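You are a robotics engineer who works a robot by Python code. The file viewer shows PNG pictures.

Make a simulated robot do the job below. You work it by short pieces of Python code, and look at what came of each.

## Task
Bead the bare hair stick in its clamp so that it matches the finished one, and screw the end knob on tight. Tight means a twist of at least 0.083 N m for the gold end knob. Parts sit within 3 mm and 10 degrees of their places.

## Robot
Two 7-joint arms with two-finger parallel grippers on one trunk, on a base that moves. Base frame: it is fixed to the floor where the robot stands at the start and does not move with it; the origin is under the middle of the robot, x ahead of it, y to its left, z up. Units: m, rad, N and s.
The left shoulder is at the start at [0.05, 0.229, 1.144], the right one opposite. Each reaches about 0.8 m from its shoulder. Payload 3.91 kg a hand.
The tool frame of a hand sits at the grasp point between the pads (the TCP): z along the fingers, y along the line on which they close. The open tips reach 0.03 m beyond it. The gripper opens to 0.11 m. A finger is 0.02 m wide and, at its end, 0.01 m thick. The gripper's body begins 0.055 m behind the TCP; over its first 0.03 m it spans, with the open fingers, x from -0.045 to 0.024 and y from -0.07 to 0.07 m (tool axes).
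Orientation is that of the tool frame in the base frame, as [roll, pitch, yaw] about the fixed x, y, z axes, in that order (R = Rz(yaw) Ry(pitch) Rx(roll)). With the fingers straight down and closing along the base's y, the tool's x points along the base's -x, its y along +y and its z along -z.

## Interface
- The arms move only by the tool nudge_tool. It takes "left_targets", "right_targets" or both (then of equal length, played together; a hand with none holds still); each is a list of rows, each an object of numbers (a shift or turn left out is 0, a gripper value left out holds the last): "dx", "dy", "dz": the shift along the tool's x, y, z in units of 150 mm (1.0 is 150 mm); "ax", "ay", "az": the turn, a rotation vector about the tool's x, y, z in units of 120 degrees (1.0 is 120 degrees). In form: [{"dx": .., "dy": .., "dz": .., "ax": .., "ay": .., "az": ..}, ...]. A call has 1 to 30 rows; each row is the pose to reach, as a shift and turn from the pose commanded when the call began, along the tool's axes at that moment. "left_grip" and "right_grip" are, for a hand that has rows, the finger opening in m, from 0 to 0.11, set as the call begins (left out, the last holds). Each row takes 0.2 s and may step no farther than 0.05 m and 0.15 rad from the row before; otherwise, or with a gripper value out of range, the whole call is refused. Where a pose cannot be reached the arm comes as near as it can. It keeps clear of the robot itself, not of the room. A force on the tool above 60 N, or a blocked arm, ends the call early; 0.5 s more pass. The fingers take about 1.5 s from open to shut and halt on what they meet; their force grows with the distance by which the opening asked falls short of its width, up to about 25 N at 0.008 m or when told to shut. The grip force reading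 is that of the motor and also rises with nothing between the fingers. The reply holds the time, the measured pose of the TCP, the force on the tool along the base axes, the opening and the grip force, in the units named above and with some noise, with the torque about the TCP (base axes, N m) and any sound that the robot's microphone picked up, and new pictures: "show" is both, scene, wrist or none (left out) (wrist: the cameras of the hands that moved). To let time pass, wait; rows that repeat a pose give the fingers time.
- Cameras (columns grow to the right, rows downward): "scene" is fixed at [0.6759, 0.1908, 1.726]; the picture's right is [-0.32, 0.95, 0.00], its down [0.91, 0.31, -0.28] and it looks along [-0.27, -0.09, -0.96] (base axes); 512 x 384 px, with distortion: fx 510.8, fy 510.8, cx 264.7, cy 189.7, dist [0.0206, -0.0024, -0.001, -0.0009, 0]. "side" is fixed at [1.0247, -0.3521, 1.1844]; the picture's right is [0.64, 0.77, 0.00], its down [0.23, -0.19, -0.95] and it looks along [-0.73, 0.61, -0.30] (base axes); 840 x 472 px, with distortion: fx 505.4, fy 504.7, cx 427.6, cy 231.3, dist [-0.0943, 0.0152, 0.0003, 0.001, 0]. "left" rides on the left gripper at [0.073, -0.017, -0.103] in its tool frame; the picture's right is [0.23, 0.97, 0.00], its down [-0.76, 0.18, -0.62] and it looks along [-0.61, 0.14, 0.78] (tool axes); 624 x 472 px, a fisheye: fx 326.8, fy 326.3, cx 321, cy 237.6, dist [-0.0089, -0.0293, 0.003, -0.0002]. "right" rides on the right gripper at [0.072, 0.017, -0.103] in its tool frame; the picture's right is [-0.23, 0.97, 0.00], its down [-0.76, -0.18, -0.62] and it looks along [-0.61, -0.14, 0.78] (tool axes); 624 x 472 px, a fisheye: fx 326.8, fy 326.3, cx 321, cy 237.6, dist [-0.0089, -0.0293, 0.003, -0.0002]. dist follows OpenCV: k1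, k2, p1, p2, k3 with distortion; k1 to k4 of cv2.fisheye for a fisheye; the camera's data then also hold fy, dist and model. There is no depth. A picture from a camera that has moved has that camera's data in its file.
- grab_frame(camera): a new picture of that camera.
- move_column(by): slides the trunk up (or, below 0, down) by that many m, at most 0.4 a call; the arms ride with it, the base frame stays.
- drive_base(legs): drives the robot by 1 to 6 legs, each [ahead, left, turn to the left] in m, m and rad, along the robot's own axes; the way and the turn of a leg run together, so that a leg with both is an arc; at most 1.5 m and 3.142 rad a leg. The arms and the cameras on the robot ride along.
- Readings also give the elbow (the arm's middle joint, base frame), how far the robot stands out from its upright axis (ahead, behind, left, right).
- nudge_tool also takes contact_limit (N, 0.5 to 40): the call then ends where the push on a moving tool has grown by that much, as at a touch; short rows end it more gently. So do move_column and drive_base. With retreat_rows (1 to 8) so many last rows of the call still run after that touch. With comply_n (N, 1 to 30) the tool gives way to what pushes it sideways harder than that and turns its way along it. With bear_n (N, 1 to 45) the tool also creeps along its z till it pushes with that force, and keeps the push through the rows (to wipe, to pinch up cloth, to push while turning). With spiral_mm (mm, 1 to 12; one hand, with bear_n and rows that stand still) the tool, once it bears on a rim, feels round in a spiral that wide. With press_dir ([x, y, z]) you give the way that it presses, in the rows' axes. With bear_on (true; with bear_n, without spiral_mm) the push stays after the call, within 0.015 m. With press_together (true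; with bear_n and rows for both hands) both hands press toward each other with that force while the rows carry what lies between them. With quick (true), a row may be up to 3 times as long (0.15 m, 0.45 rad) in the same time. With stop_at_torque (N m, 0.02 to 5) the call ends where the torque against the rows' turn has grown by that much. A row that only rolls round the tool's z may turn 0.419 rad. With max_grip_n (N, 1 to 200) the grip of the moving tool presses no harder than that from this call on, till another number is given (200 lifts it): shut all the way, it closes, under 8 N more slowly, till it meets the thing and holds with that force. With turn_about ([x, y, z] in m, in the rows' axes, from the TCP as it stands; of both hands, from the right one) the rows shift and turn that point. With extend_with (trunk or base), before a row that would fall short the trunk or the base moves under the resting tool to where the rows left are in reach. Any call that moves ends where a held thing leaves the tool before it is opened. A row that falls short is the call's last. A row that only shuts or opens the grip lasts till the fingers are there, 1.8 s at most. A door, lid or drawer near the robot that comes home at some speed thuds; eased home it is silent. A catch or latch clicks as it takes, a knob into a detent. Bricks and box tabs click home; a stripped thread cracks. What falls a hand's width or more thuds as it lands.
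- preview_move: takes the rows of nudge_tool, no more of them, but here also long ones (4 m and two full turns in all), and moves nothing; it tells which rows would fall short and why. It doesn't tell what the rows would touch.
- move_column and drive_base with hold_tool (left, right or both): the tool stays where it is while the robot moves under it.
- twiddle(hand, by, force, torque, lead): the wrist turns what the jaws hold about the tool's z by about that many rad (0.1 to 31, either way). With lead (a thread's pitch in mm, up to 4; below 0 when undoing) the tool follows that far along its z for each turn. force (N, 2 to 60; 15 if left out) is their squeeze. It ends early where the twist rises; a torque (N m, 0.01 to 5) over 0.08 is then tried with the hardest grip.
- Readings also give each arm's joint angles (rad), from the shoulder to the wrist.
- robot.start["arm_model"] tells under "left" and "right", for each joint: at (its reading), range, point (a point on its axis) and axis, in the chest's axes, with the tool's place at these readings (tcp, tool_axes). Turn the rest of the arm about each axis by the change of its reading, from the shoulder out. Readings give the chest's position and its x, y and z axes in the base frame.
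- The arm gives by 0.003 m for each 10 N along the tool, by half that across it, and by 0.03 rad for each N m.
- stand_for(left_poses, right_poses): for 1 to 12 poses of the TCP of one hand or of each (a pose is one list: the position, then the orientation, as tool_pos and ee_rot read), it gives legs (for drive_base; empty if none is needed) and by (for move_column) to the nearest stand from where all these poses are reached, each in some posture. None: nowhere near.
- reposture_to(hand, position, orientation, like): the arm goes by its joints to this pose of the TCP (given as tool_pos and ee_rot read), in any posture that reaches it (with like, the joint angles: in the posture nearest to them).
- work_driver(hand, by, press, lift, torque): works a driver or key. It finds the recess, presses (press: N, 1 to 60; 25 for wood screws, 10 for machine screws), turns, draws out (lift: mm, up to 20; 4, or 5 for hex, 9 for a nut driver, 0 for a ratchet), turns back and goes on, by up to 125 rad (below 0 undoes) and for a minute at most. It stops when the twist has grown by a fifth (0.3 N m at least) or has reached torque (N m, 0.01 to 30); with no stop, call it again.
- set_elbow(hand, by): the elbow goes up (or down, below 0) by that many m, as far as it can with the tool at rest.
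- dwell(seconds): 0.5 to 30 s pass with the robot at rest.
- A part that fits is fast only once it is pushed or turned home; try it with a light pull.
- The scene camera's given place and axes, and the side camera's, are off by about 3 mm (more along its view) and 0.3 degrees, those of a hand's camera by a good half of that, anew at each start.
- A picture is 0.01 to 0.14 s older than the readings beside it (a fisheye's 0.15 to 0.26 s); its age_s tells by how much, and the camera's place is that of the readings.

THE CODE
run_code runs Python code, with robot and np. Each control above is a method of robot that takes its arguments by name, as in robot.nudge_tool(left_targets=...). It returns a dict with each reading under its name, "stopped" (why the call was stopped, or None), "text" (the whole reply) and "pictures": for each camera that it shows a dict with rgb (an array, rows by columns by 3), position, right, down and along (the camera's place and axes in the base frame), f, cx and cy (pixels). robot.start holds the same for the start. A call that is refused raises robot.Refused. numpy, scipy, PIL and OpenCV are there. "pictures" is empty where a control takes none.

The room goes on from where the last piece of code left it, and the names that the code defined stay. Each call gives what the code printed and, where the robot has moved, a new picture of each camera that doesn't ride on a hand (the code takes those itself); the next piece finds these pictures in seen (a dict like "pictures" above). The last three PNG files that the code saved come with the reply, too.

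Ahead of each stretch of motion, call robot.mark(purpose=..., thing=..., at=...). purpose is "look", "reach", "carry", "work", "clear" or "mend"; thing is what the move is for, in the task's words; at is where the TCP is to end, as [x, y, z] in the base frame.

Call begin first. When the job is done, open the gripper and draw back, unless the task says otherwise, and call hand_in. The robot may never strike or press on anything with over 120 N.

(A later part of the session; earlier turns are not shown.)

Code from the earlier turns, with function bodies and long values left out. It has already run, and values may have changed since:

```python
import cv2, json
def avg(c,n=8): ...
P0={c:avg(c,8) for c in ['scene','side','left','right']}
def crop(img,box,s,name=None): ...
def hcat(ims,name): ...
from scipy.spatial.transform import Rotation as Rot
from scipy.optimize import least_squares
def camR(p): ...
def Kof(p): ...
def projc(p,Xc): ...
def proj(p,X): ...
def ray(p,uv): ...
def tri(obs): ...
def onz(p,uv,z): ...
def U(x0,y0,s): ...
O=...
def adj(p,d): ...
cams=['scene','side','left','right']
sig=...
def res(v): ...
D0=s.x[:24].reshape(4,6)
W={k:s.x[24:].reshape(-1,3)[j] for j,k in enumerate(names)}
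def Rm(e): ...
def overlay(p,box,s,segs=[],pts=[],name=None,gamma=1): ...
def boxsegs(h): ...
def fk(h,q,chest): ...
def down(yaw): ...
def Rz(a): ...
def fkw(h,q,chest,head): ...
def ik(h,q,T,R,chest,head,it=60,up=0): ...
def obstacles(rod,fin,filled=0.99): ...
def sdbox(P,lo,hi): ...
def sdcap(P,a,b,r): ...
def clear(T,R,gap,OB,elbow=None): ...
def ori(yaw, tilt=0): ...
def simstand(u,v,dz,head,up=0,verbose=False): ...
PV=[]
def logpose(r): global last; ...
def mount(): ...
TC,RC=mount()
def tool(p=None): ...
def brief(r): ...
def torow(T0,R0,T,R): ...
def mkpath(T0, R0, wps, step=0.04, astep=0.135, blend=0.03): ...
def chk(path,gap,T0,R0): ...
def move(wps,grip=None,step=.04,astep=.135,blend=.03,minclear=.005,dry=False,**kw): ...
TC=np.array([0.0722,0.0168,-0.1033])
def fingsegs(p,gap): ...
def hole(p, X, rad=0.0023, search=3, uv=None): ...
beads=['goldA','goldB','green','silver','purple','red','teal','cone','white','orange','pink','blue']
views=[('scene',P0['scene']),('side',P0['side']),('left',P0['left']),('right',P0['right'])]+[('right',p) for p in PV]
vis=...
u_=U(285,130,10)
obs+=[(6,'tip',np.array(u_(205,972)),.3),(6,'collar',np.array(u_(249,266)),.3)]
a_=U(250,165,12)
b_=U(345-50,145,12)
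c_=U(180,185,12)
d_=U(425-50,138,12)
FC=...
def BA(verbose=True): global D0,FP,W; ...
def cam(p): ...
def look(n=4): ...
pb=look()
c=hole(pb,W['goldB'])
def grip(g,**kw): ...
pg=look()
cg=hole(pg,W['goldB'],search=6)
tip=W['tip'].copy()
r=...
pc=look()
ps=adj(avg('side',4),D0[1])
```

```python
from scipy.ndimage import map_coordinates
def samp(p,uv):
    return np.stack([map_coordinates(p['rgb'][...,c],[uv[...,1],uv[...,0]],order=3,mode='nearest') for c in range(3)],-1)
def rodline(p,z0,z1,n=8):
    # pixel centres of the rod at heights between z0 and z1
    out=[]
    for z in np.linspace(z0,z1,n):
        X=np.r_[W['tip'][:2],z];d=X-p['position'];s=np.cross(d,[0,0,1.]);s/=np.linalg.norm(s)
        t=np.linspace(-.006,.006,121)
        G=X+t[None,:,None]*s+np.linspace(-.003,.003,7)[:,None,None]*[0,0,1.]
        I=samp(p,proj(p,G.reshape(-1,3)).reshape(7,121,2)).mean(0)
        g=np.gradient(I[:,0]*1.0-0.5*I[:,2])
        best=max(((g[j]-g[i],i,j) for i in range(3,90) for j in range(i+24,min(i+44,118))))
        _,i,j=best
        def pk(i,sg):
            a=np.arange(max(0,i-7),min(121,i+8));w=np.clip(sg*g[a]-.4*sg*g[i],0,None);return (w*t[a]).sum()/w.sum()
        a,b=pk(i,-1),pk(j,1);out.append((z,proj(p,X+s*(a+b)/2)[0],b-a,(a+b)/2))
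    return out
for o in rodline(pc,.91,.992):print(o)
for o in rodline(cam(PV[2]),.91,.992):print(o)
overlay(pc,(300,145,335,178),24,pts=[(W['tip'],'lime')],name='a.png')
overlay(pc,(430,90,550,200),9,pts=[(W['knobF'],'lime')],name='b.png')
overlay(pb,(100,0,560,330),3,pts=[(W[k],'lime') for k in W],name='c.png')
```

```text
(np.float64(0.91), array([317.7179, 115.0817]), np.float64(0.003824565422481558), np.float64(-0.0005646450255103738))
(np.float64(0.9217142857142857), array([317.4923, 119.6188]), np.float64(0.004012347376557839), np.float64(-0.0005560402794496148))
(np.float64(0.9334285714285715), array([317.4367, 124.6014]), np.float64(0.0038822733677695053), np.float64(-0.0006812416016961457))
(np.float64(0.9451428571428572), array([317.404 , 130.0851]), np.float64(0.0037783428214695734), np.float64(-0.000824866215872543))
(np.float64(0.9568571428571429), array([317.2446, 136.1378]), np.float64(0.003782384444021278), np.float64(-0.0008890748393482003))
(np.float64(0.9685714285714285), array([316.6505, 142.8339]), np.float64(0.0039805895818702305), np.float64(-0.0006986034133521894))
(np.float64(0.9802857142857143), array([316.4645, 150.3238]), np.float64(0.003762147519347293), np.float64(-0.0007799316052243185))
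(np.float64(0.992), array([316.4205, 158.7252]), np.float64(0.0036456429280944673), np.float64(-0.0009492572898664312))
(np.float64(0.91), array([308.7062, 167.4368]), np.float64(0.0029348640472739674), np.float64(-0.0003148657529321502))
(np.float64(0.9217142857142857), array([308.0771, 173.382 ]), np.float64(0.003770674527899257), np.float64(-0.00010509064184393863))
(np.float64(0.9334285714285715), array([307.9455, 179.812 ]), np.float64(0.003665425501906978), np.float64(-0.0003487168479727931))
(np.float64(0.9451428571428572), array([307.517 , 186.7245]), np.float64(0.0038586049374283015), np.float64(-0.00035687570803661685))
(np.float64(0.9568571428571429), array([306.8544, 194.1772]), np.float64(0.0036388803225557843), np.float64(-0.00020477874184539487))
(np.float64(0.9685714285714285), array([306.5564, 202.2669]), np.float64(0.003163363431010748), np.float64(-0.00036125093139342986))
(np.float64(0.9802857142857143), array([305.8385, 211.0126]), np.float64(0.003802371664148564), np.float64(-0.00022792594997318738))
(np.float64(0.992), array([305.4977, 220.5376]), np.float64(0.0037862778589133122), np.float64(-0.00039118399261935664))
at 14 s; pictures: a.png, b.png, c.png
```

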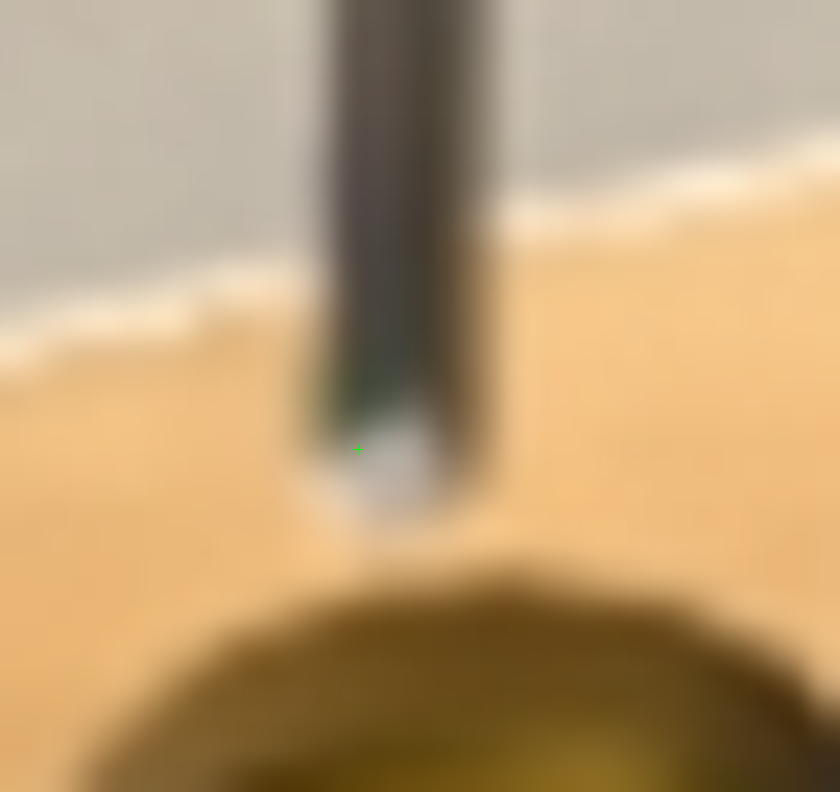

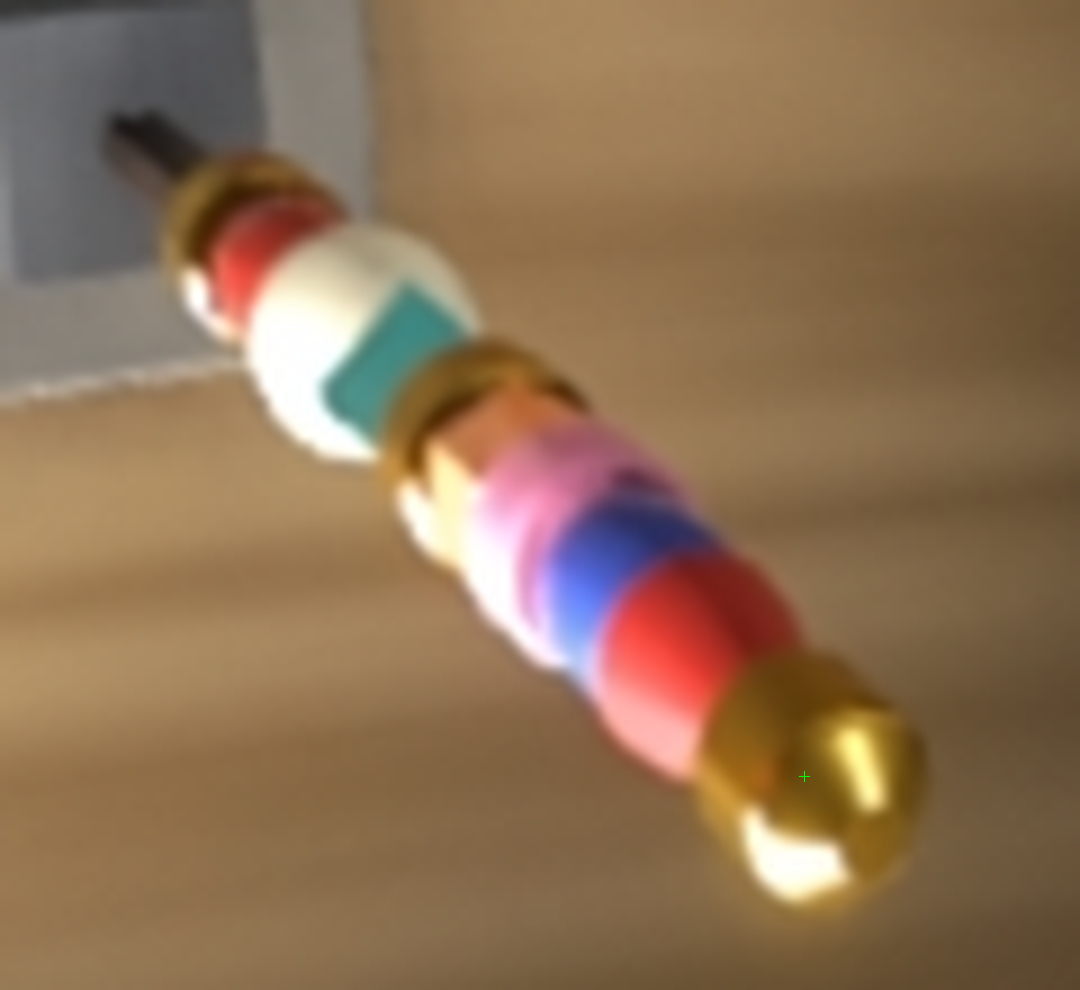

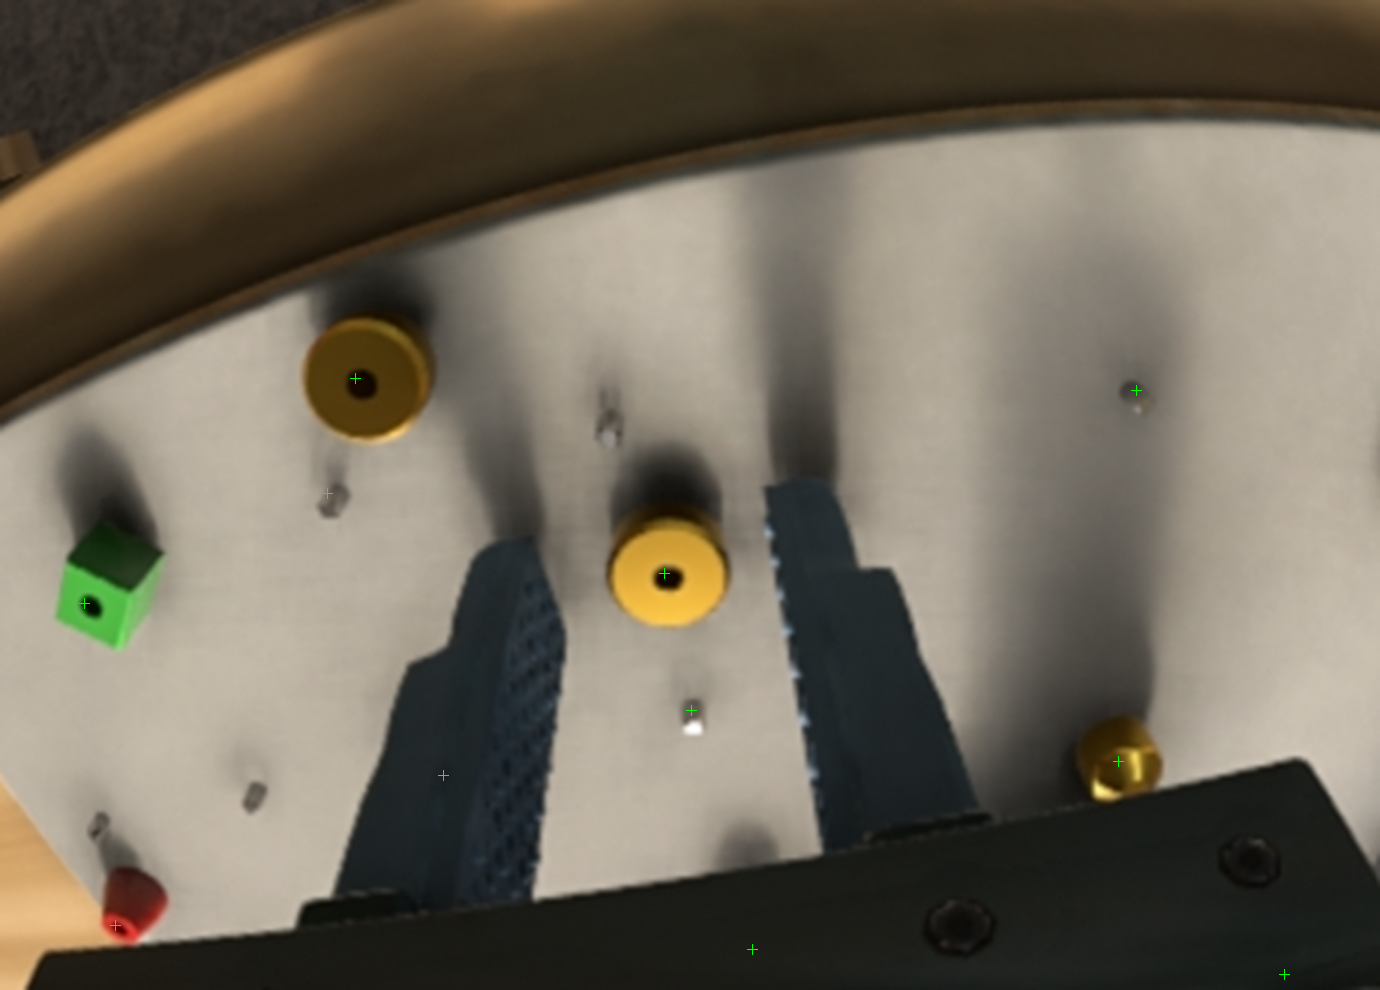

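```python
views+= [('right',pb['raw']),('right',pc['raw'])]
for i,p,ks in [(8,pb,['goldA','goldB','green']),(9,pc,['goldA','green','purple','red','teal','orange','pink','blue'])]:
    for k in ks:
        c=hole(p,W[k],search=3)
        if c is not None: obs.append((i,k,c,.2))
        else: print('none',k)
obs+=[(9,'tip',np.array([316.15,164.1]),.3),(9,'collar',np.array(U(270-80,40,6)(771,402)),.3),(9,'knobF',np.array(U(430,90,9)(812,776)),.4),(6,'knobF',np.array(U(415-50,140,10)(1102,898)),.4),
 (9,'k1',np.array(U(190,40,6)(652,280)),.3),(9,'k2',np.array(U(190,40,6)(699,457)),.3),(9,'k3',np.array(U(190,40,6)(897,412)),.3),
 (6,'k1',np.array(u_(76,42)),.3),(6,'k2',np.array(u_(148,296)),.4),(6,'k3',np.array(u_(437,230)),.3),
 (9,'knob',np.array(U(190,40,6)(829,88)),.4),(8,'knob',np.array(U(100,0,3)(1119,759)),.5),(7,'knob',np.array(U(100,0,3)(1096,689)),.5)]
import inspect
EN=[.0006]*3+[.0015]*3
def BA(verbose=True):
    global W,D0,FP,EV
    names=list(dict.fromkeys(o[1] for o in obs));nv=len(views)
    pt=dict(P0['right']);pt['position']=TC;pt['right'],pt['down'],pt['along']=RC.T
    grp={}
    for o in obs:grp.setdefault(o[0],[]).append(o)
    def res(v):
        D=v[:24].reshape(4,6);F=v[24:27];E=v[27:27+6*nv].reshape(nv,6);X=v[27+6*nv:].reshape(-1,3);r=[]
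        for i,os_ in grp.items():
            c,p=views[i];q=adj(p,D[cams.index(c)]+E[i])
            r+=list(((proj(q,X[[names.index(o[1]) for o in os_]])-[o[2] for o in os_])/np.array([o[3] for o in os_])[:,None]).ravel())
        q=adj(pt,D[3])
        for g,sx,sy,uv in FC: r+=list((proj(q,[sx*(.0095+F[0]),sy*(g/2+.0005+F[1]),.0295+F[2]])[0]-uv)/.4)
        r+=list(F/.0006)
        for i,c in enumerate(cams): r+=list(D[i]/sig[c])
        r+=list((E/EN).ravel())
        zs=[X[names.index(k),2] for k in ['c1','c2','c3','c4']]
        r+=list((zs-np.mean(zs))/0.0002)
        r+=list((X[names.index('tip'),:2]-X[names.index('collar'),:2])/0.0001)
        return np.array(r)
    s=least_squares(res,np.r_[D0.ravel(),np.zeros(3+6*nv),np.ravel([W[k] for k in names])],x_scale=0.001,max_nfev=6)
    D0=s.x[:24].reshape(4,6);FP=s.x[24:27];X=s.x[27+6*nv:].reshape(-1,3);EV=s.x[27:27+6*nv].reshape(nv,6)
    for j,k in enumerate(names):W[k]=X[j]
    if verbose:
        print(D0,FP,np.sqrt(np.mean(s.fun**2)));print((EV*1000).round(2))
        for k in names:print(k,W[k],end='; ')
BA()
def camtool():
    pt=dict(P0['right']);pt['position']=TC;pt['right'],pt['down'],pt['along']=RC.T;return cam(pt)
def withtool(q):
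    ct=camtool();q['R']=camR(q)@camR(ct).T;q['T']=q['position']-q['R']@ct['position'];return q
def vw(i):
    q=withtool(adj(views[i][1],D0[3]+EV[i]));q['raw']=views[i][1];return q
pb=vw(8);pc=vw(9)
zt=(pb['R'].T@(W['goldB']-pb['T']))[2]
hb=onz(camtool(),[319.77,193.93],zt);print('\nbead in tool',hb,'tip in tool',pc['R'].T@(W['tip']-pc['T']),pc['T'],pc['R'][:,2],pb['R'][:,2])
```

```text
none goldA
[[ 0.0003 -0.0022  0.0019  0.0009  0.0015 -0.0009]
 [-0.0004 -0.0016  0.0058  0.0004 -0.0009 -0.0027]
 [ 0.001  -0.0007  0.0005  0.0005  0.0012 -0.0007]
 [ 0.0008 -0.0015 -0.0012 -0.0015 -0.0001 -0.0038]] [ 0.0003  0.0004 -0.0001] 1.0041070662674907
[[ 0.03 -0.2   0.04  0.16  0.27 -0.17]
 [-0.03 -0.14  0.13  0.08 -0.17 -0.5 ]
 [ 0.24 -0.18  0.12  0.3   0.68 -0.41]
 [ 0.54 -0.3   0.62 -2.09  0.71  0.44]
 [-0.   -0.    0.    0.    0.    0.  ]
 [-0.11  1.39 -1.61 -1.74  2.45 -6.55]
 [ 0.15 -0.57  1.18  1.28 -2.05  2.52]
 [ 0.18  0.33  0.29 -0.35 -0.2   0.51]
 [-0.38 -0.23 -0.98  0.13 -0.76  0.83]
 [-0.64 -0.36  0.59  1.62 -0.69  2.22]]
goldA [0.4925 0.0653 0.7884]; goldB [0.519  0.112  0.7884]; green [0.5308 0.0172 0.7945]; silver [0.5653 0.0786 0.7886]; purple [0.5996 0.1408 0.7945]; red [0.6808 0.1415 0.7947]; teal [0.6607 0.0422 0.7945]; cone [ 0.6212 -0.0014  0.7934]; white [0.4713 0.2438 0.7985]; orange [0.4749 0.315  0.7899]; pink [0.5071 0.3249 0.7887]; blue [0.6055 0.2857 0.7936]; collar [0.5833 0.1982 0.8832]; tip [0.5833 0.1983 0.998 ]; c1 [ 0.5249 -0.0585  0.7793]; c2 [0.381  0.3104 0.7793]; c3 [0.6009 0.3958 0.7792]; c4 [0.7443 0.027  0.7791]; knob [0.5461 0.2025 0.7863]; knobF [0.5676 0.3204 0.9985]; k1 [0.5743 0.1784 0.8497]; k2 [0.6029 0.1887 0.8502]; k3 [0.5917 0.2184 0.8494]; pinK [0.4781 0.1784 0.7828]; pin1 [0.5487 0.1207 0.7832]; pin2 [0.5139 0.0588 0.7831];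 
bead in tool [-0.0004 -0.0001  0.024 ] tip in tool [ 0.0013 -0.0019  0.0528] [0.584  0.2006 1.0508] [-0.0031 -0.0018 -1.    ] [ 0.0051 -0.002  -1.    ]
at 14 s; pictures: none, as the robot has not moved
```

```python
REF=pc
fin=W['knobF'][:2]
LM={k:W[k].copy() for k in ['green','silver','purple','red','teal','cone','orange','pink','blue','c1','c4','k1','k2','k3','pin1','pin2','knob','knobF']}
for j,uv in enumerate([(120,154),(252,227),(162,266),(297,345),(208,380),(395,311)]):
    LM['p%d'%j]=onz(pc,U(100,0,3)(*uv),0.783)
LM['k4']=onz(pc,U(190,40,6)(850,232),0.8497)
for j,uv in enumerate([(985,280),(1075,265),(997,363)]): LM['f%d'%j]=onz(pc,U(100,0,3)(*uv),0.8497)
LM['fwhite']=np.r_[fin,0.915];LM['fblue']=np.r_[fin,0.972];LM['fcone']=np.r_[fin,0.984]
RAD={'knobF':.011,'fwhite':.012,'fblue':.010,'fcone':.010}
gone=set()
def match(pr,p,X,rad,n=25,sr=10):
    a=X-pr['position'];b=X-p['position'];nn=a/np.linalg.norm(a)+b/np.linalg.norm(b);nn/=np.linalg.norm(nn)
    if X[2]<0.86: nn=np.array([0,0,-1.])
    e1=np.cross(nn,[1.,0,0]);e1/=np.linalg.norm(e1);e2=np.cross(nn,e1);h=rad/n
    def patch(q,m):
        g=np.arange(-m,m+1)*h;G=X+g[None,:,None]*e1+g[:,None,None]*e2
        uv=proj(q,G.reshape(-1,3)).reshape(2*m+1,2*m+1,2).astype(np.float32)
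        if uv.min()<0 or uv[...,0].max()>623 or uv[...,1].max()>471:return None
        return cv2.remap(q['rgb'].astype(np.float32),uv[...,0],uv[...,1],cv2.INTER_CUBIC)
    A=patch(pr,n);B=patch(p,n+sr)
    if A is None or B is None:return None
    C=cv2.matchTemplate(B,A,cv2.TM_CCOEFF_NORMED);i,j=np.unravel_index(C.argmax(),C.shape)
    if not(0<i<2*sr and 0<j<2*sr):return None
    di=.5*(C[i-1,j]-C[i+1,j])/(C[i-1,j]-2*C[i,j]+C[i+1,j]);dj=.5*(C[i,j-1]-C[i,j+1])/(C[i,j-1]-2*C[i,j]+C[i,j+1])
    return proj(p,X+(j+dj-sr)*h*e1+(i+di-sr)*h*e2)[0],C[i,j]
def track(p,zr=(.93,.975),ref=None,verbose=True,thr=.85):
    ref=ref or REF;Xs=[];uvs=[];ks=[]
    for k,X in LM.items():
        if k in gone:continue
        m=match(ref,p,X,RAD.get(k,.010 if k in beads+['knob'] else .008))
        if m and m[1]>thr:Xs.append(X);uvs.append(m[0]);ks.append(k)
    Xs=np.array(Xs);uvs=np.array(uvs)
    rl=[o for o in rodline(p,*zr)if .003<o[2]<.0045] if zr else []
    def res(d):
        q=adj(p,d);r=list(((proj(q,Xs)-uvs)/.15).ravel())
        for z,uv,_,_ in rl:
            a,b=proj(q,[np.r_[W['tip'][:2],z],np.r_[W['tip'][:2],z+.002]]);t=(b-a)/np.linalg.norm(b-a)
            r.append((t[0]*(uv-a)[1]-t[1]*(uv-a)[0])/.25)
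        return np.r_[r,d/([.0008]*3+[.003]*3)]
    s=least_squares(res,np.zeros(6),x_scale=.001,loss='soft_l1');q=withtool(adj(p,s.x))
    if verbose:print('track n',len(ks),len(rl),'rms %.2f'%np.sqrt(np.mean(s.fun**2)),'dT',((q['T']-p['T'])*1000).round(2),'T',q['T'],'z',q['R'][:,2])
    return q
q=track(look());print(q['R'].T@(W['tip']-q['T']))
def off(q,hb):
    return W['tip']-(q['T']+q['R']@hb)
def shift(d,n=1,R=None,Rt=None,**kw):
    R=tool()[1] if R is None else R
    rv=np.zeros(3) if Rt is None else Rot.from_matrix(R.T@Rt).as_rotvec()
    r=robot.nudge_tool(right_targets=[torow(np.zeros(3),R,np.array(d)*(i+1)/n,R@Rot.from_rotvec(rv*(i+1)/n).as_matrix()) for i in range(n)],**kw);logpose(r);brief(r);return r
hbot=hb+[0,0,.0085]
d=off(q,hbot);print(d)
r=shift(d+[0,0,.003],2)
q=track(look());print('offset mm',off(q,hbot)*1000)
ps=adj(avg('side',4),D0[1])
hcat([overlay(q,(270,40,370,230),6,pts=[(W['tip'],'lime'),(W['collar'],'lime')]),overlay(ps,(505,160,555,250),10,pts=[(W['tip'],'lime'),(q['T']+q['R']@hbot,'red')])],'a.png')
```

```text
track n 31 8 rms 0.29 dT [ 0.03 -0.74 -0.82] T [0.584  0.2006 1.0508] z [-0.0032 -0.0018 -1.    ]
[ 0.0013 -0.0019  0.0528]
[-0.001  -0.0023 -0.0202]
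t 14.4 stop None T [0.5839 0.1977 1.0343] z [-0.0012 -0.0029 -1.    ] yaw 20.8 F [-0.1, -0.5, -0.4] gap 0.0181 gf 11.9 
  q [1.597, 0.73, -1.693, 1.904, -1.585, 1.468, -1.969] el [0.5502, -0.0977, 1.2568] ch [0.1279, 0.1905, 1.2526]
  >> right joints allow a turn about the tool's z of: [4.887, -0.873]
track n 29 8 rms 1.22 dT [-1.82 -0.44 -1.22] T [0.5821 0.1972 1.0331] z [-0.0024 -0.0018 -1.    ]
offset mm [ 0.9527  1.0198 -2.544 ]
at 14 s; pictures: scene, side, a.png
```

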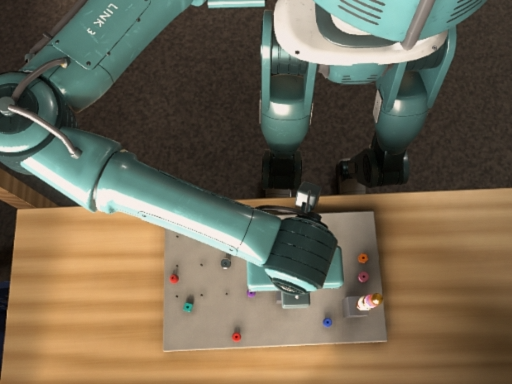

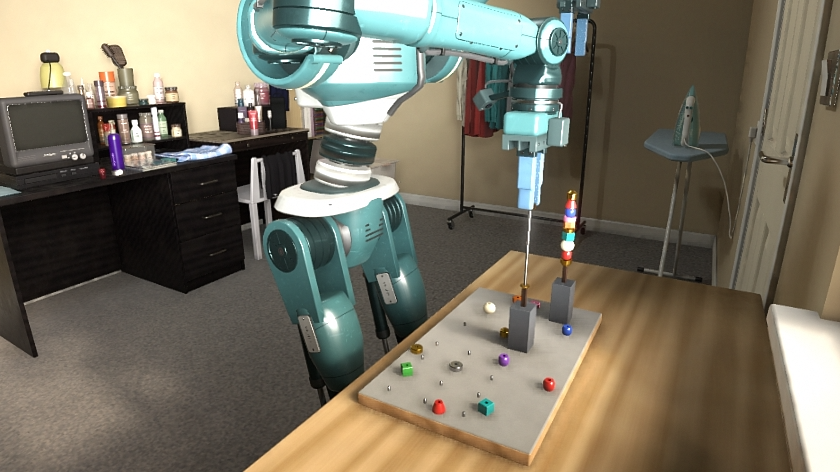

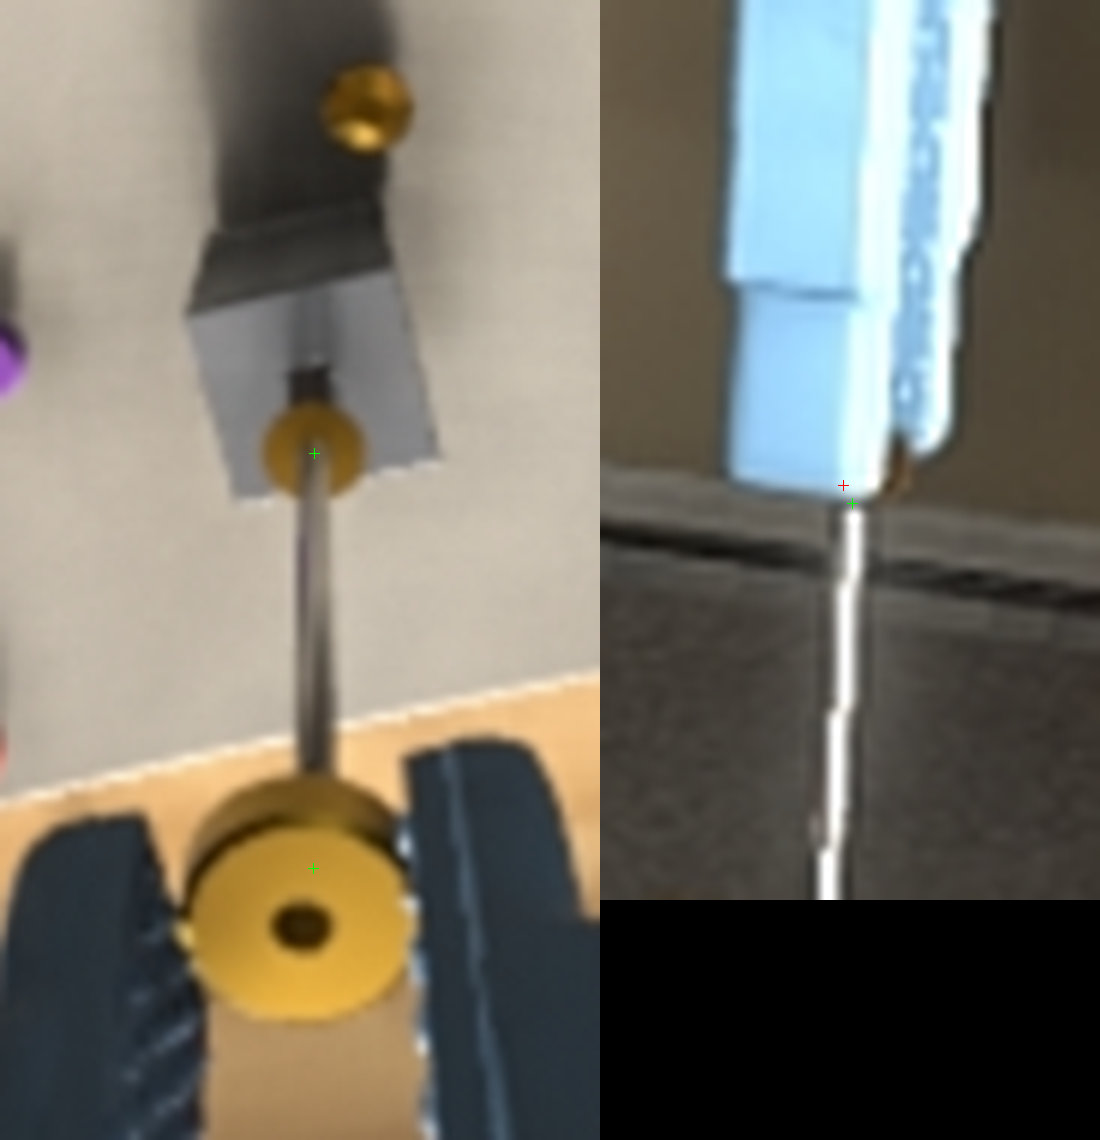

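```python
q=track(look());d=off(q,hbot);print(d*1000)
def rows(ds,R=None,**kw):
    R=tool()[1] if R is None else R
    r=robot.nudge_tool(right_targets=[torow(np.zeros(3),R,np.array(d,float),R) for d in ds],**kw);logpose(r);brief(r);return r
r=rows([[d[0],d[1],-.0005],[d[0],d[1],-.002],[d[0],d[1],-.004],[d[0],d[1],-.007],[d[0],d[1],-.011],[d[0],d[1],-.016]],R=q['R'],contact_limit=3)
q=track(look(),zr=(.93,.965));print('offset mm',off(q,hbot)*1000)
ps=adj(avg('side',4),D0[1])
hcat([overlay(q,(270,40,370,230),6,pts=[(W['tip'],'lime'),(W['collar'],'lime')]),overlay(ps,(505,160,555,250),10,pts=[(W['tip'],'lime'),(q['T']+q['R']@hbot,'red')])],'a.png')
```

```text
track n 29 8 rms 1.22 dT [-1.82 -0.44 -1.22] T [0.5821 0.1972 1.0331] z [-0.0024 -0.0017 -1.    ]
[ 0.9544  1.0237 -2.5488]
t 16.0 stop None T [0.5863 0.199  1.0198] z [-0.0001 -0.001  -1.    ] yaw 20.9 F [-0.8, -0.4, 0.1] gap 0.0181 gf 12.8 
  q [1.571, 0.721, -1.705, 1.885, -1.611, 1.445, -1.976] el [0.553, -0.0961, 1.2489] ch [0.1279, 0.1905, 1.2526]
  >> right joints allow a turn about the tool's z of: [4.887, -0.873]
track n 30 8 rms 1.76 dT [-1.29 -0.23 -0.63] T [0.585  0.1988 1.0192] z [-0.0012 -0.0018 -1.    ]
offset mm [-2.023  -0.5286 11.3605]
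at 16 s; pictures: scene, side, a.png
```

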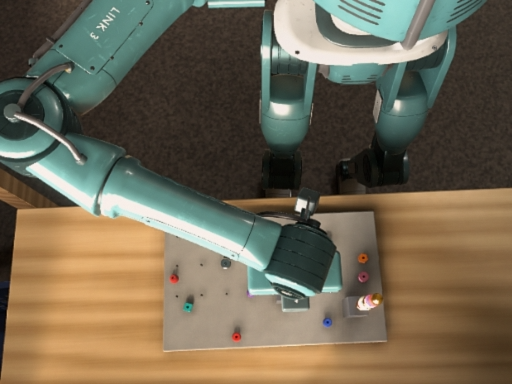

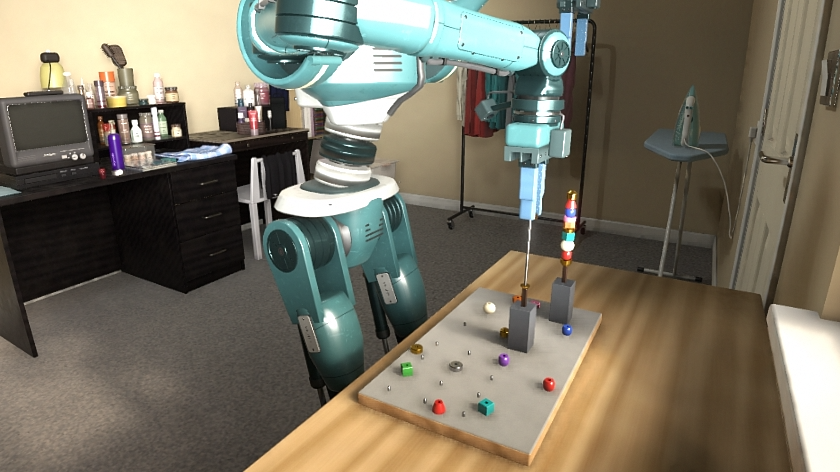

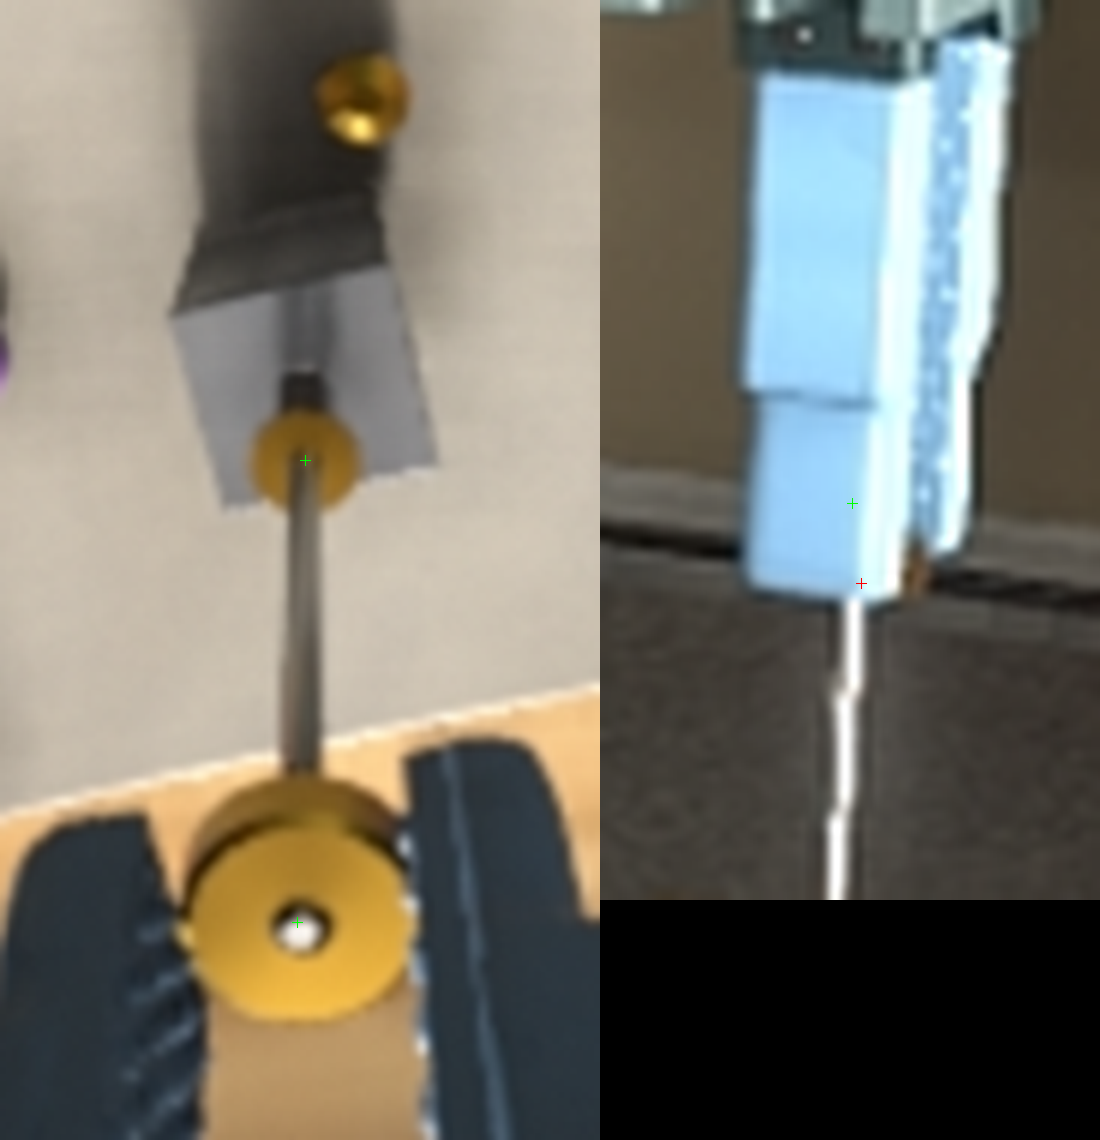

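```python
pth=q
r=rows([[-.0012,-.0004,-.01],[-.0012,-.0004,-.035],[-.0012,-.0004,-.062]],R=q['R'],contact_limit=5)
q=track(look(),zr=None);print('offset mm',off(q,hbot)*1000);pdeep=q
ps=adj(avg('side',4),D0[1])
hcat([overlay(q,(270,110,370,300),6,pts=[(W['tip'],'lime'),(W['collar'],'lime')],segs=[([np.r_[W['tip'][:2],z] for z in np.linspace(.89,.99,10)],'lime')]),overlay(ps,(505,190,555,300),10,pts=[(W['tip'],'lime'),(q['T']+q['R']@hbot,'red')])],'a.png')
```

```text
t 18.8 stop None T [0.5838 0.198  0.959 ] z [ 0.0005 -0.0034 -1.    ] yaw 20.8 F [-0.6, -0.1, -0.1] gap 0.0181 gf 12.8 
  q [1.468, 0.695, -1.78, 1.843, -1.723, 1.332, -1.967] el [0.5543, -0.0889, 1.219] ch [0.1286, 0.1904, 1.2527]
  >> right joints allow a turn about the tool's z of: [5.061, -1.047]
track n 25 0 rms 1.11 dT [-1.6   0.91 -0.36] T [0.5822 0.1989 0.9586] z [-0.0007 -0.0023 -1.    ]
offset mm [ 0.7946 -0.6159 71.8782]
at 19 s; pictures: scene, side, a.png
```

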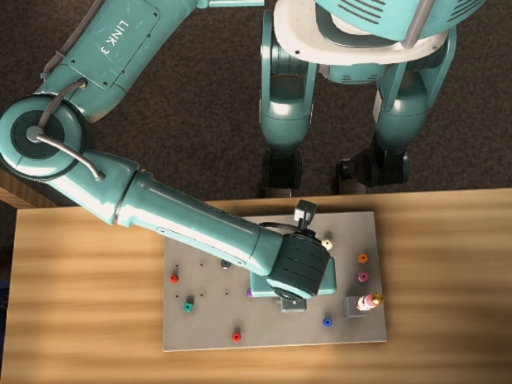

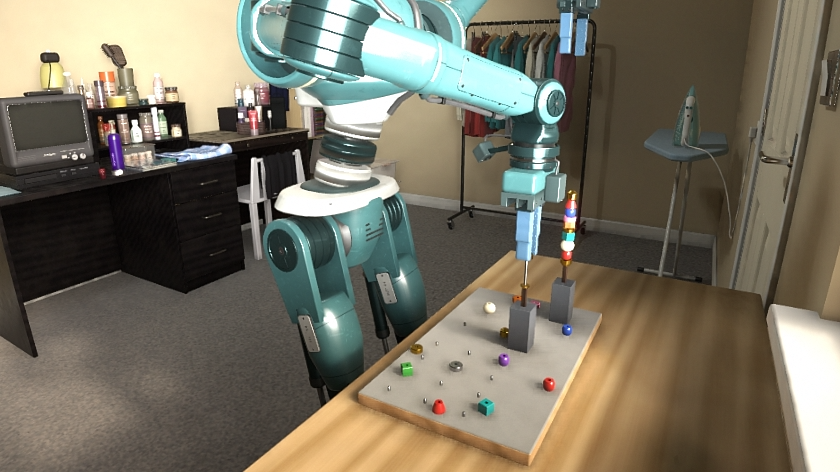

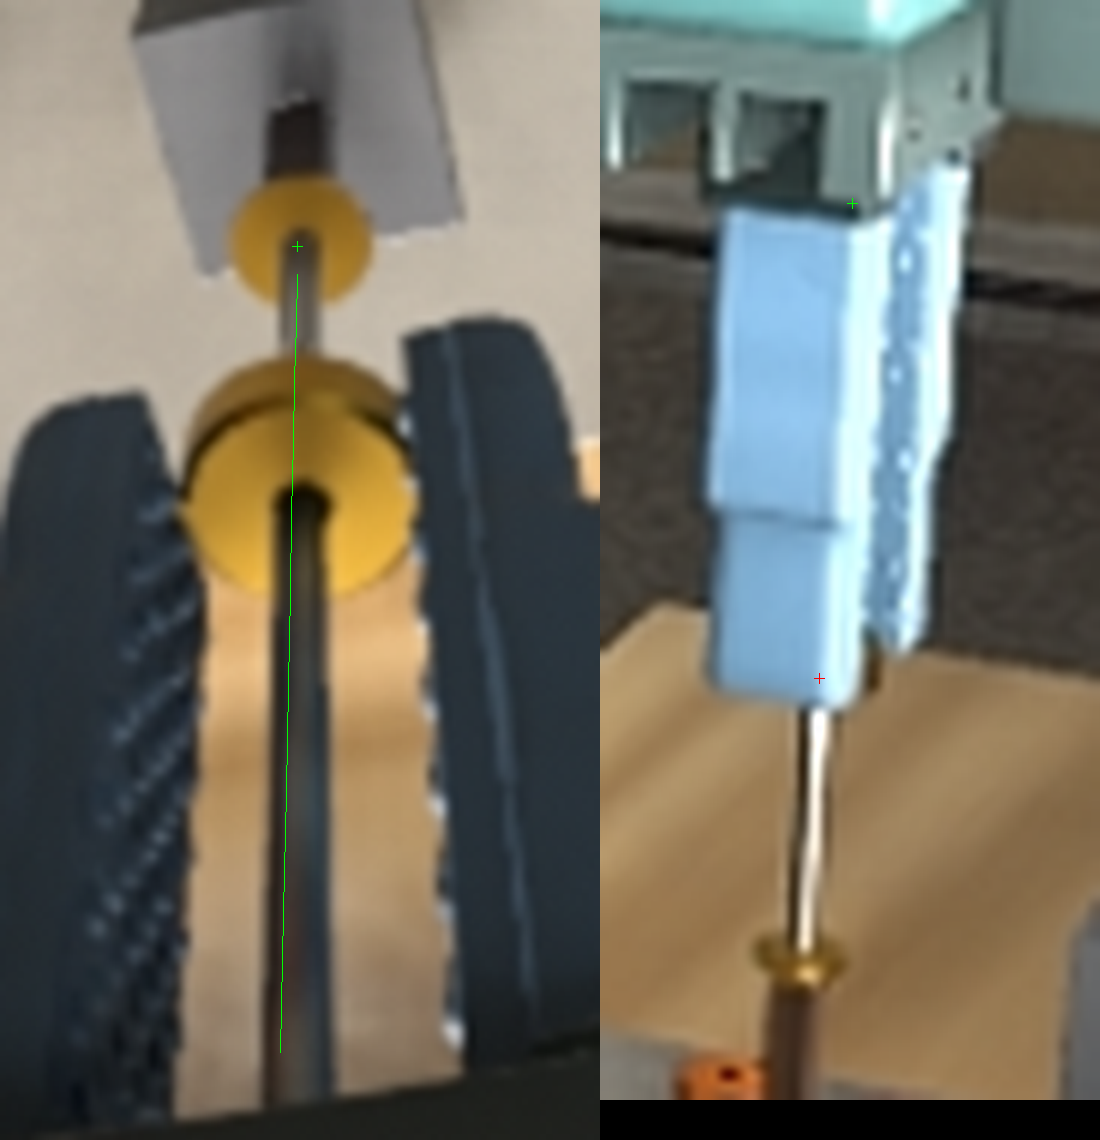

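```python
tip=W['tip'].copy()
def L(v):return [round(float(x),4) for x in v]
def release_to(thing,key,yaw,zgrip,tilt=0,gap=.034,hover=.025,done='',opengap=None,ztop=1.05):
    T0,R0=tool()
    robot.mark(purpose='clear',thing=done,at=L(T0))
    grip(opengap or gap)
    R=ori(yaw,tilt);G=np.r_[W[key][:2],zgrip]-R[:,2]*.03
    robot.mark(purpose='reach',thing=thing,at=L(G))
    return move([([T0[0],T0[1],ztop+.005],R0),([G[0],G[1],ztop],R),(G+[0,0,hover],R)],blend=.02,grip=gap)
OB=obstacles(W['collar'],W['knobF'],filled=.892)
r=release_to('red barrel bead','red',21,.782,done='gold spacer bead')
p=look()
ps=adj(avg('side',4),D0[1])
c=hole(p,W['red'],search=5);print(c,onz(p,c,W['red'][2]))
hcat([overlay(p,(200,0,624,300),3,pts=[(W[k],'lime') for k in W]),overlay(ps,(505,200,555,310),8,pts=[(W['tip'],'lime')])],'a.png')
```

```text
t 19.4 stop None T [0.5834 0.1993 0.9579] z [-0.0019 -0.004  -1.    ] yaw 20.8 F [0.2, 0.3, -1.1] gap 0.0341 gf 0.1 
  q [1.468, 0.691, -1.78, 1.843, -1.723, 1.332, -1.965] el [0.5552, -0.0889, 1.2254] ch [0.1285, 0.1904, 1.2527]
  >> right_mean force: [0.26, -0.33, -0.03]
  >> right joints allow a turn about the tool's z of: [5.061, -1.047]
rows 12 clear ((0.0143, 'fing'), 0, np.float64(9.903663335111035e-06), array([ 1.2534,  0.6668, -1.8144,  1.3394, -1.733 ,  1.0909, -2.4036]))
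t 22.3 stop None T [0.6808 0.1392 0.8362] z [-0.0009 -0.001  -1.    ] yaw 21.3 F [0.6, -0.2, 0.2] gap 0.0341 gf 0.1 
  q [1.25, 0.665, -1.812, 1.33, -1.731, 1.091, -2.417] el [0.5435, -0.0866, 1.1683] ch [0.1284, 0.1906, 1.2541]
  >> right joints allow a turn about the tool's z of: [5.411, -0.524]
[322.5097 175.841 ] [0.6808 0.1405 0.7947]
at 22 s; pictures: scene, side, a.png
```

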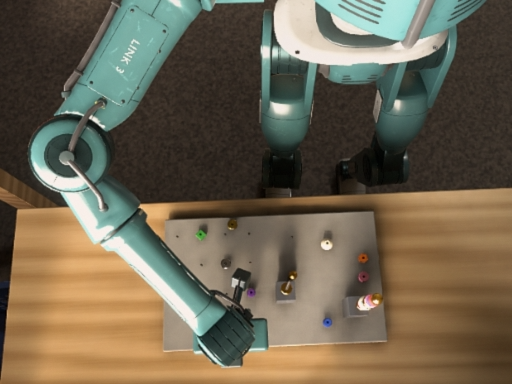

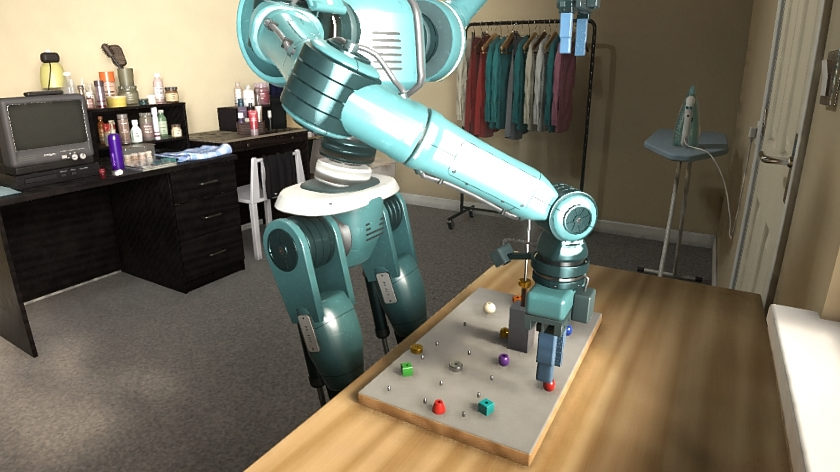

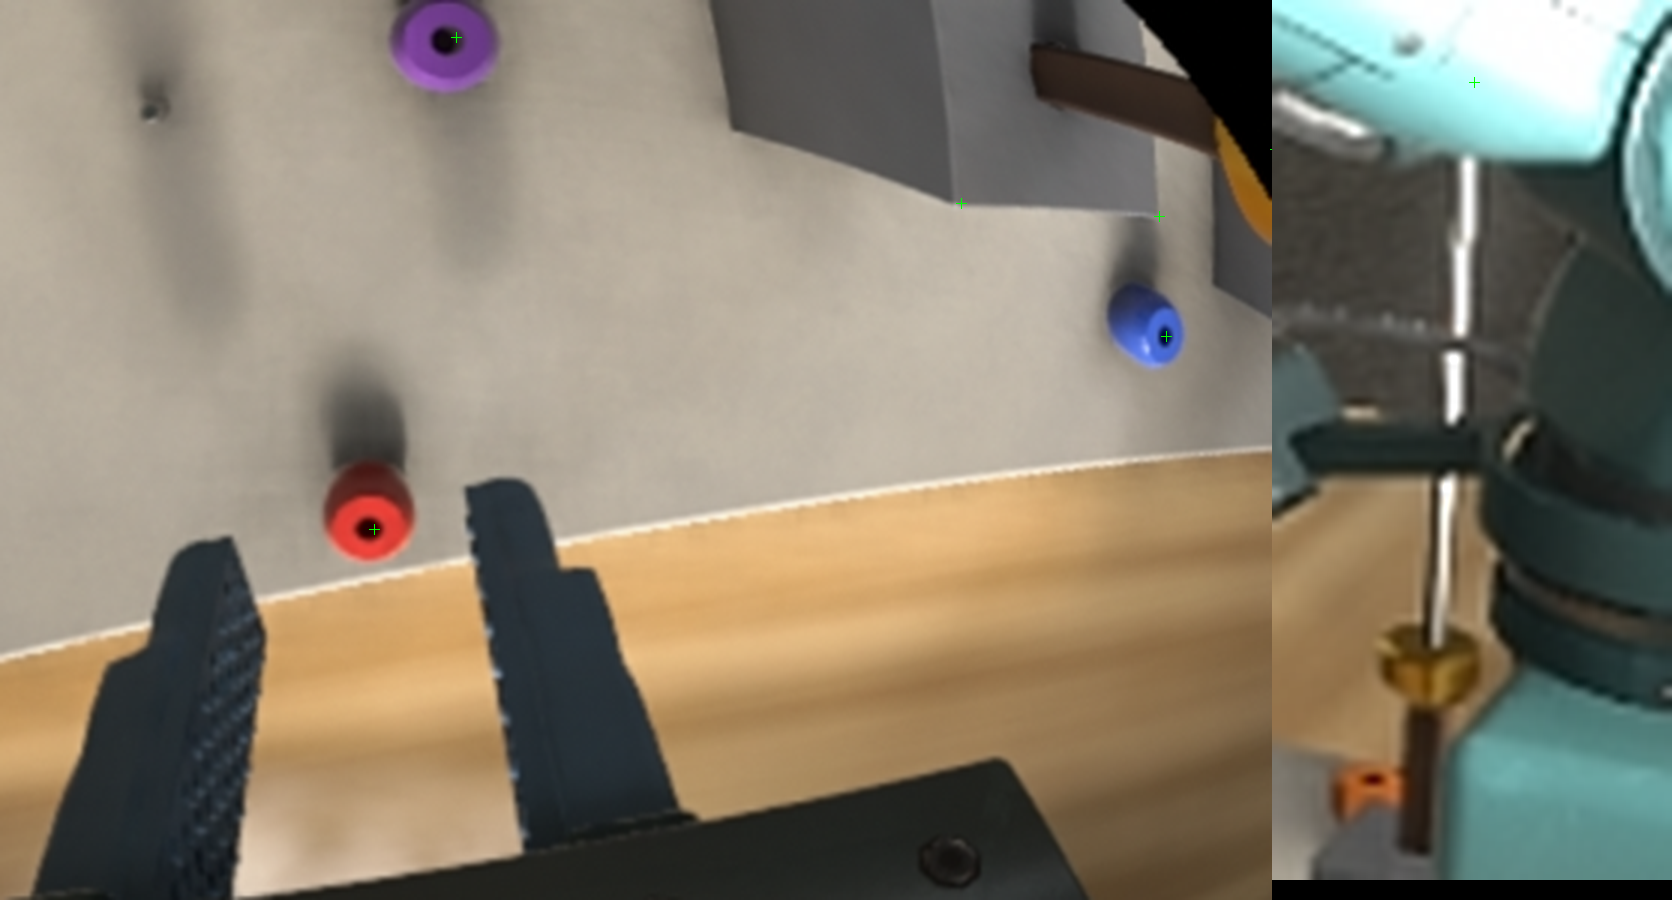

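```python
ZS=0.780
def pick(key,X,yaw,tilt=0,zgrip=.782,force=16,xo=0):
    global pg,Rg,hb,hbot,axb,dist_h
    R=ori(yaw,tilt);G=np.r_[X[:2],zgrip]-R@[xo,0,.03]
    r=move([(G,R)],contact_limit=5,minclear=.002)
    assert not r['stopped']
    r=grip(0.0,max_grip_n=force)
    pg=look();Rg=pg['R'];axb=Rg.T@[0,0,-1.]
    X0=Rg.T@(np.r_[X[:2],W[key][2]]-pg['T']);X0[1]=0
    c=hole(pg,pg['T']+Rg@X0,search=6)
    hb=Rg.T@(onz(pg,c,W[key][2])-pg['T']);hbot=hb+axb*(W[key][2]-ZS)
    print('hole px',c,'hb',hb,'hbot',hbot);gone.add(key);return r
def carry(thing,yaw=21,tilt=0,above=.008,ztop=1.04,pre=[]):
    T0,R0=tool();R=ori(yaw,tilt);G=W['tip']+[.0012,0,above]-R@hbot
    robot.mark(purpose='carry',thing=thing,at=L(G-[0,0,above+depth]))
    T1=pre[-1][0] if pre else T0
    dv=np.r_[(G-T1)[:2],0];dv/=np.linalg.norm(dv)
    return move(pre+[([T1[0],T1[1],ztop],pre[-1][1] if pre else R0),(G+[0,0,.018]-dv*.01,R),(G,R)],blend=.015,minclear=.003)
def check(zr=(.93,.975)):
    global q
    q=track(look(),zr=zr);c=hole(q,q['T']+q['R']@hb,search=4);print('hole px',c,'offset mm',off(q,hbot)*1000, 'rod lateral',np.round([o[3]*1000 for o in rodline(q,*zr)],2) if zr else '')
    ps=adj(avg('side',4),D0[1])
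    hcat([overlay(q,(270,80,370,230),6,pts=[(W['tip'],'lime'),(W['collar'],'lime')]),overlay(ps,(505,180,555,300),8,pts=[(W['tip'],'lime'),(q['T']+q['R']@hbot,'red')])],'a.png')
r=pick('red',onz(p,c,W['red'][2]),21)
assert .011<r['right_finger_gap']<.018
depth=.072
r=carry('red barrel bead');check()
```

```text
rows 2 clear ((0.0401, 'body'), 1, np.float64(4.218937099932299e-07), array([ 1.2035,  0.6331, -1.8197,  1.2677, -1.7408,  1.0443, -2.4286]))
t 23.6 stop None T [0.6806 0.1399 0.812 ] z [-0.0015 -0.0008 -1.    ] yaw 20.9 F [-0.2, -0.3, 0.6] gap 0.0341 gf 0.0 
  q [1.203, 0.63, -1.817, 1.264, -1.74, 1.049, -2.428] el [0.5442, -0.0757, 1.1552] ch [0.1285, 0.1906, 1.2541]
  >> right joints allow a turn about the tool's z of: [5.411, -0.524]
t 25.0 stop None T [0.6813 0.1398 0.8125] z [-0.003   0.0037 -1.    ] yaw 20.9 F [0.0, 0.3, 0.3] gap 0.0149 gf 14.8 
  q [1.199, 0.632, -1.813, 1.262, -1.737, 1.044, -2.433] el [0.5442, -0.0757, 1.1552] ch [0.1285, 0.1906, 1.2541]
  >> right_mean force: [-0.04, 0.0, -0.15]
  >> right joints allow a turn about the tool's z of: [5.411, -0.524]
hole px [320.2761 203.6391] hb [-0.0017 -0.0001  0.0178] hbot [-0.0017 -0.0002  0.0325]
rows 10 clear ((0.0107, 'tip'), 9, np.float64(8.299364629649197e-06), array([ 1.6028,  0.7312, -1.6927,  1.9063, -1.5814,  1.4679, -1.9729]))
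t 27.4 stop None T [0.5823 0.1981 1.0354] z [ 0.0023  0.0017 -1.    ] yaw 20.9 F [-0.1, 0.3, 0.2] gap 0.0149 gf 14.6 
  q [1.602, 0.728, -1.702, 1.904, -1.585, 1.457, -1.969] el [0.5541, -0.0971, 1.2591] ch [0.1286, 0.1906, 1.2546]
  >> right joints allow a turn about the tool's z of: [4.887, -0.873]
track n 29 8 rms 1.17 dT [ 2.27 -0.59  0.04] T [0.5846 0.1975 1.0354] z [ 0.     -0.0008 -1.    ]
hole px [320.2431 203.5581] offset mm [-2.8463  0.3441 -4.9421] rod lateral [ 0.13  0.11  0.12  0.08  0.09  0.07 -0.07 -0.15]
at 27 s; pictures: scene, side, a.png
```

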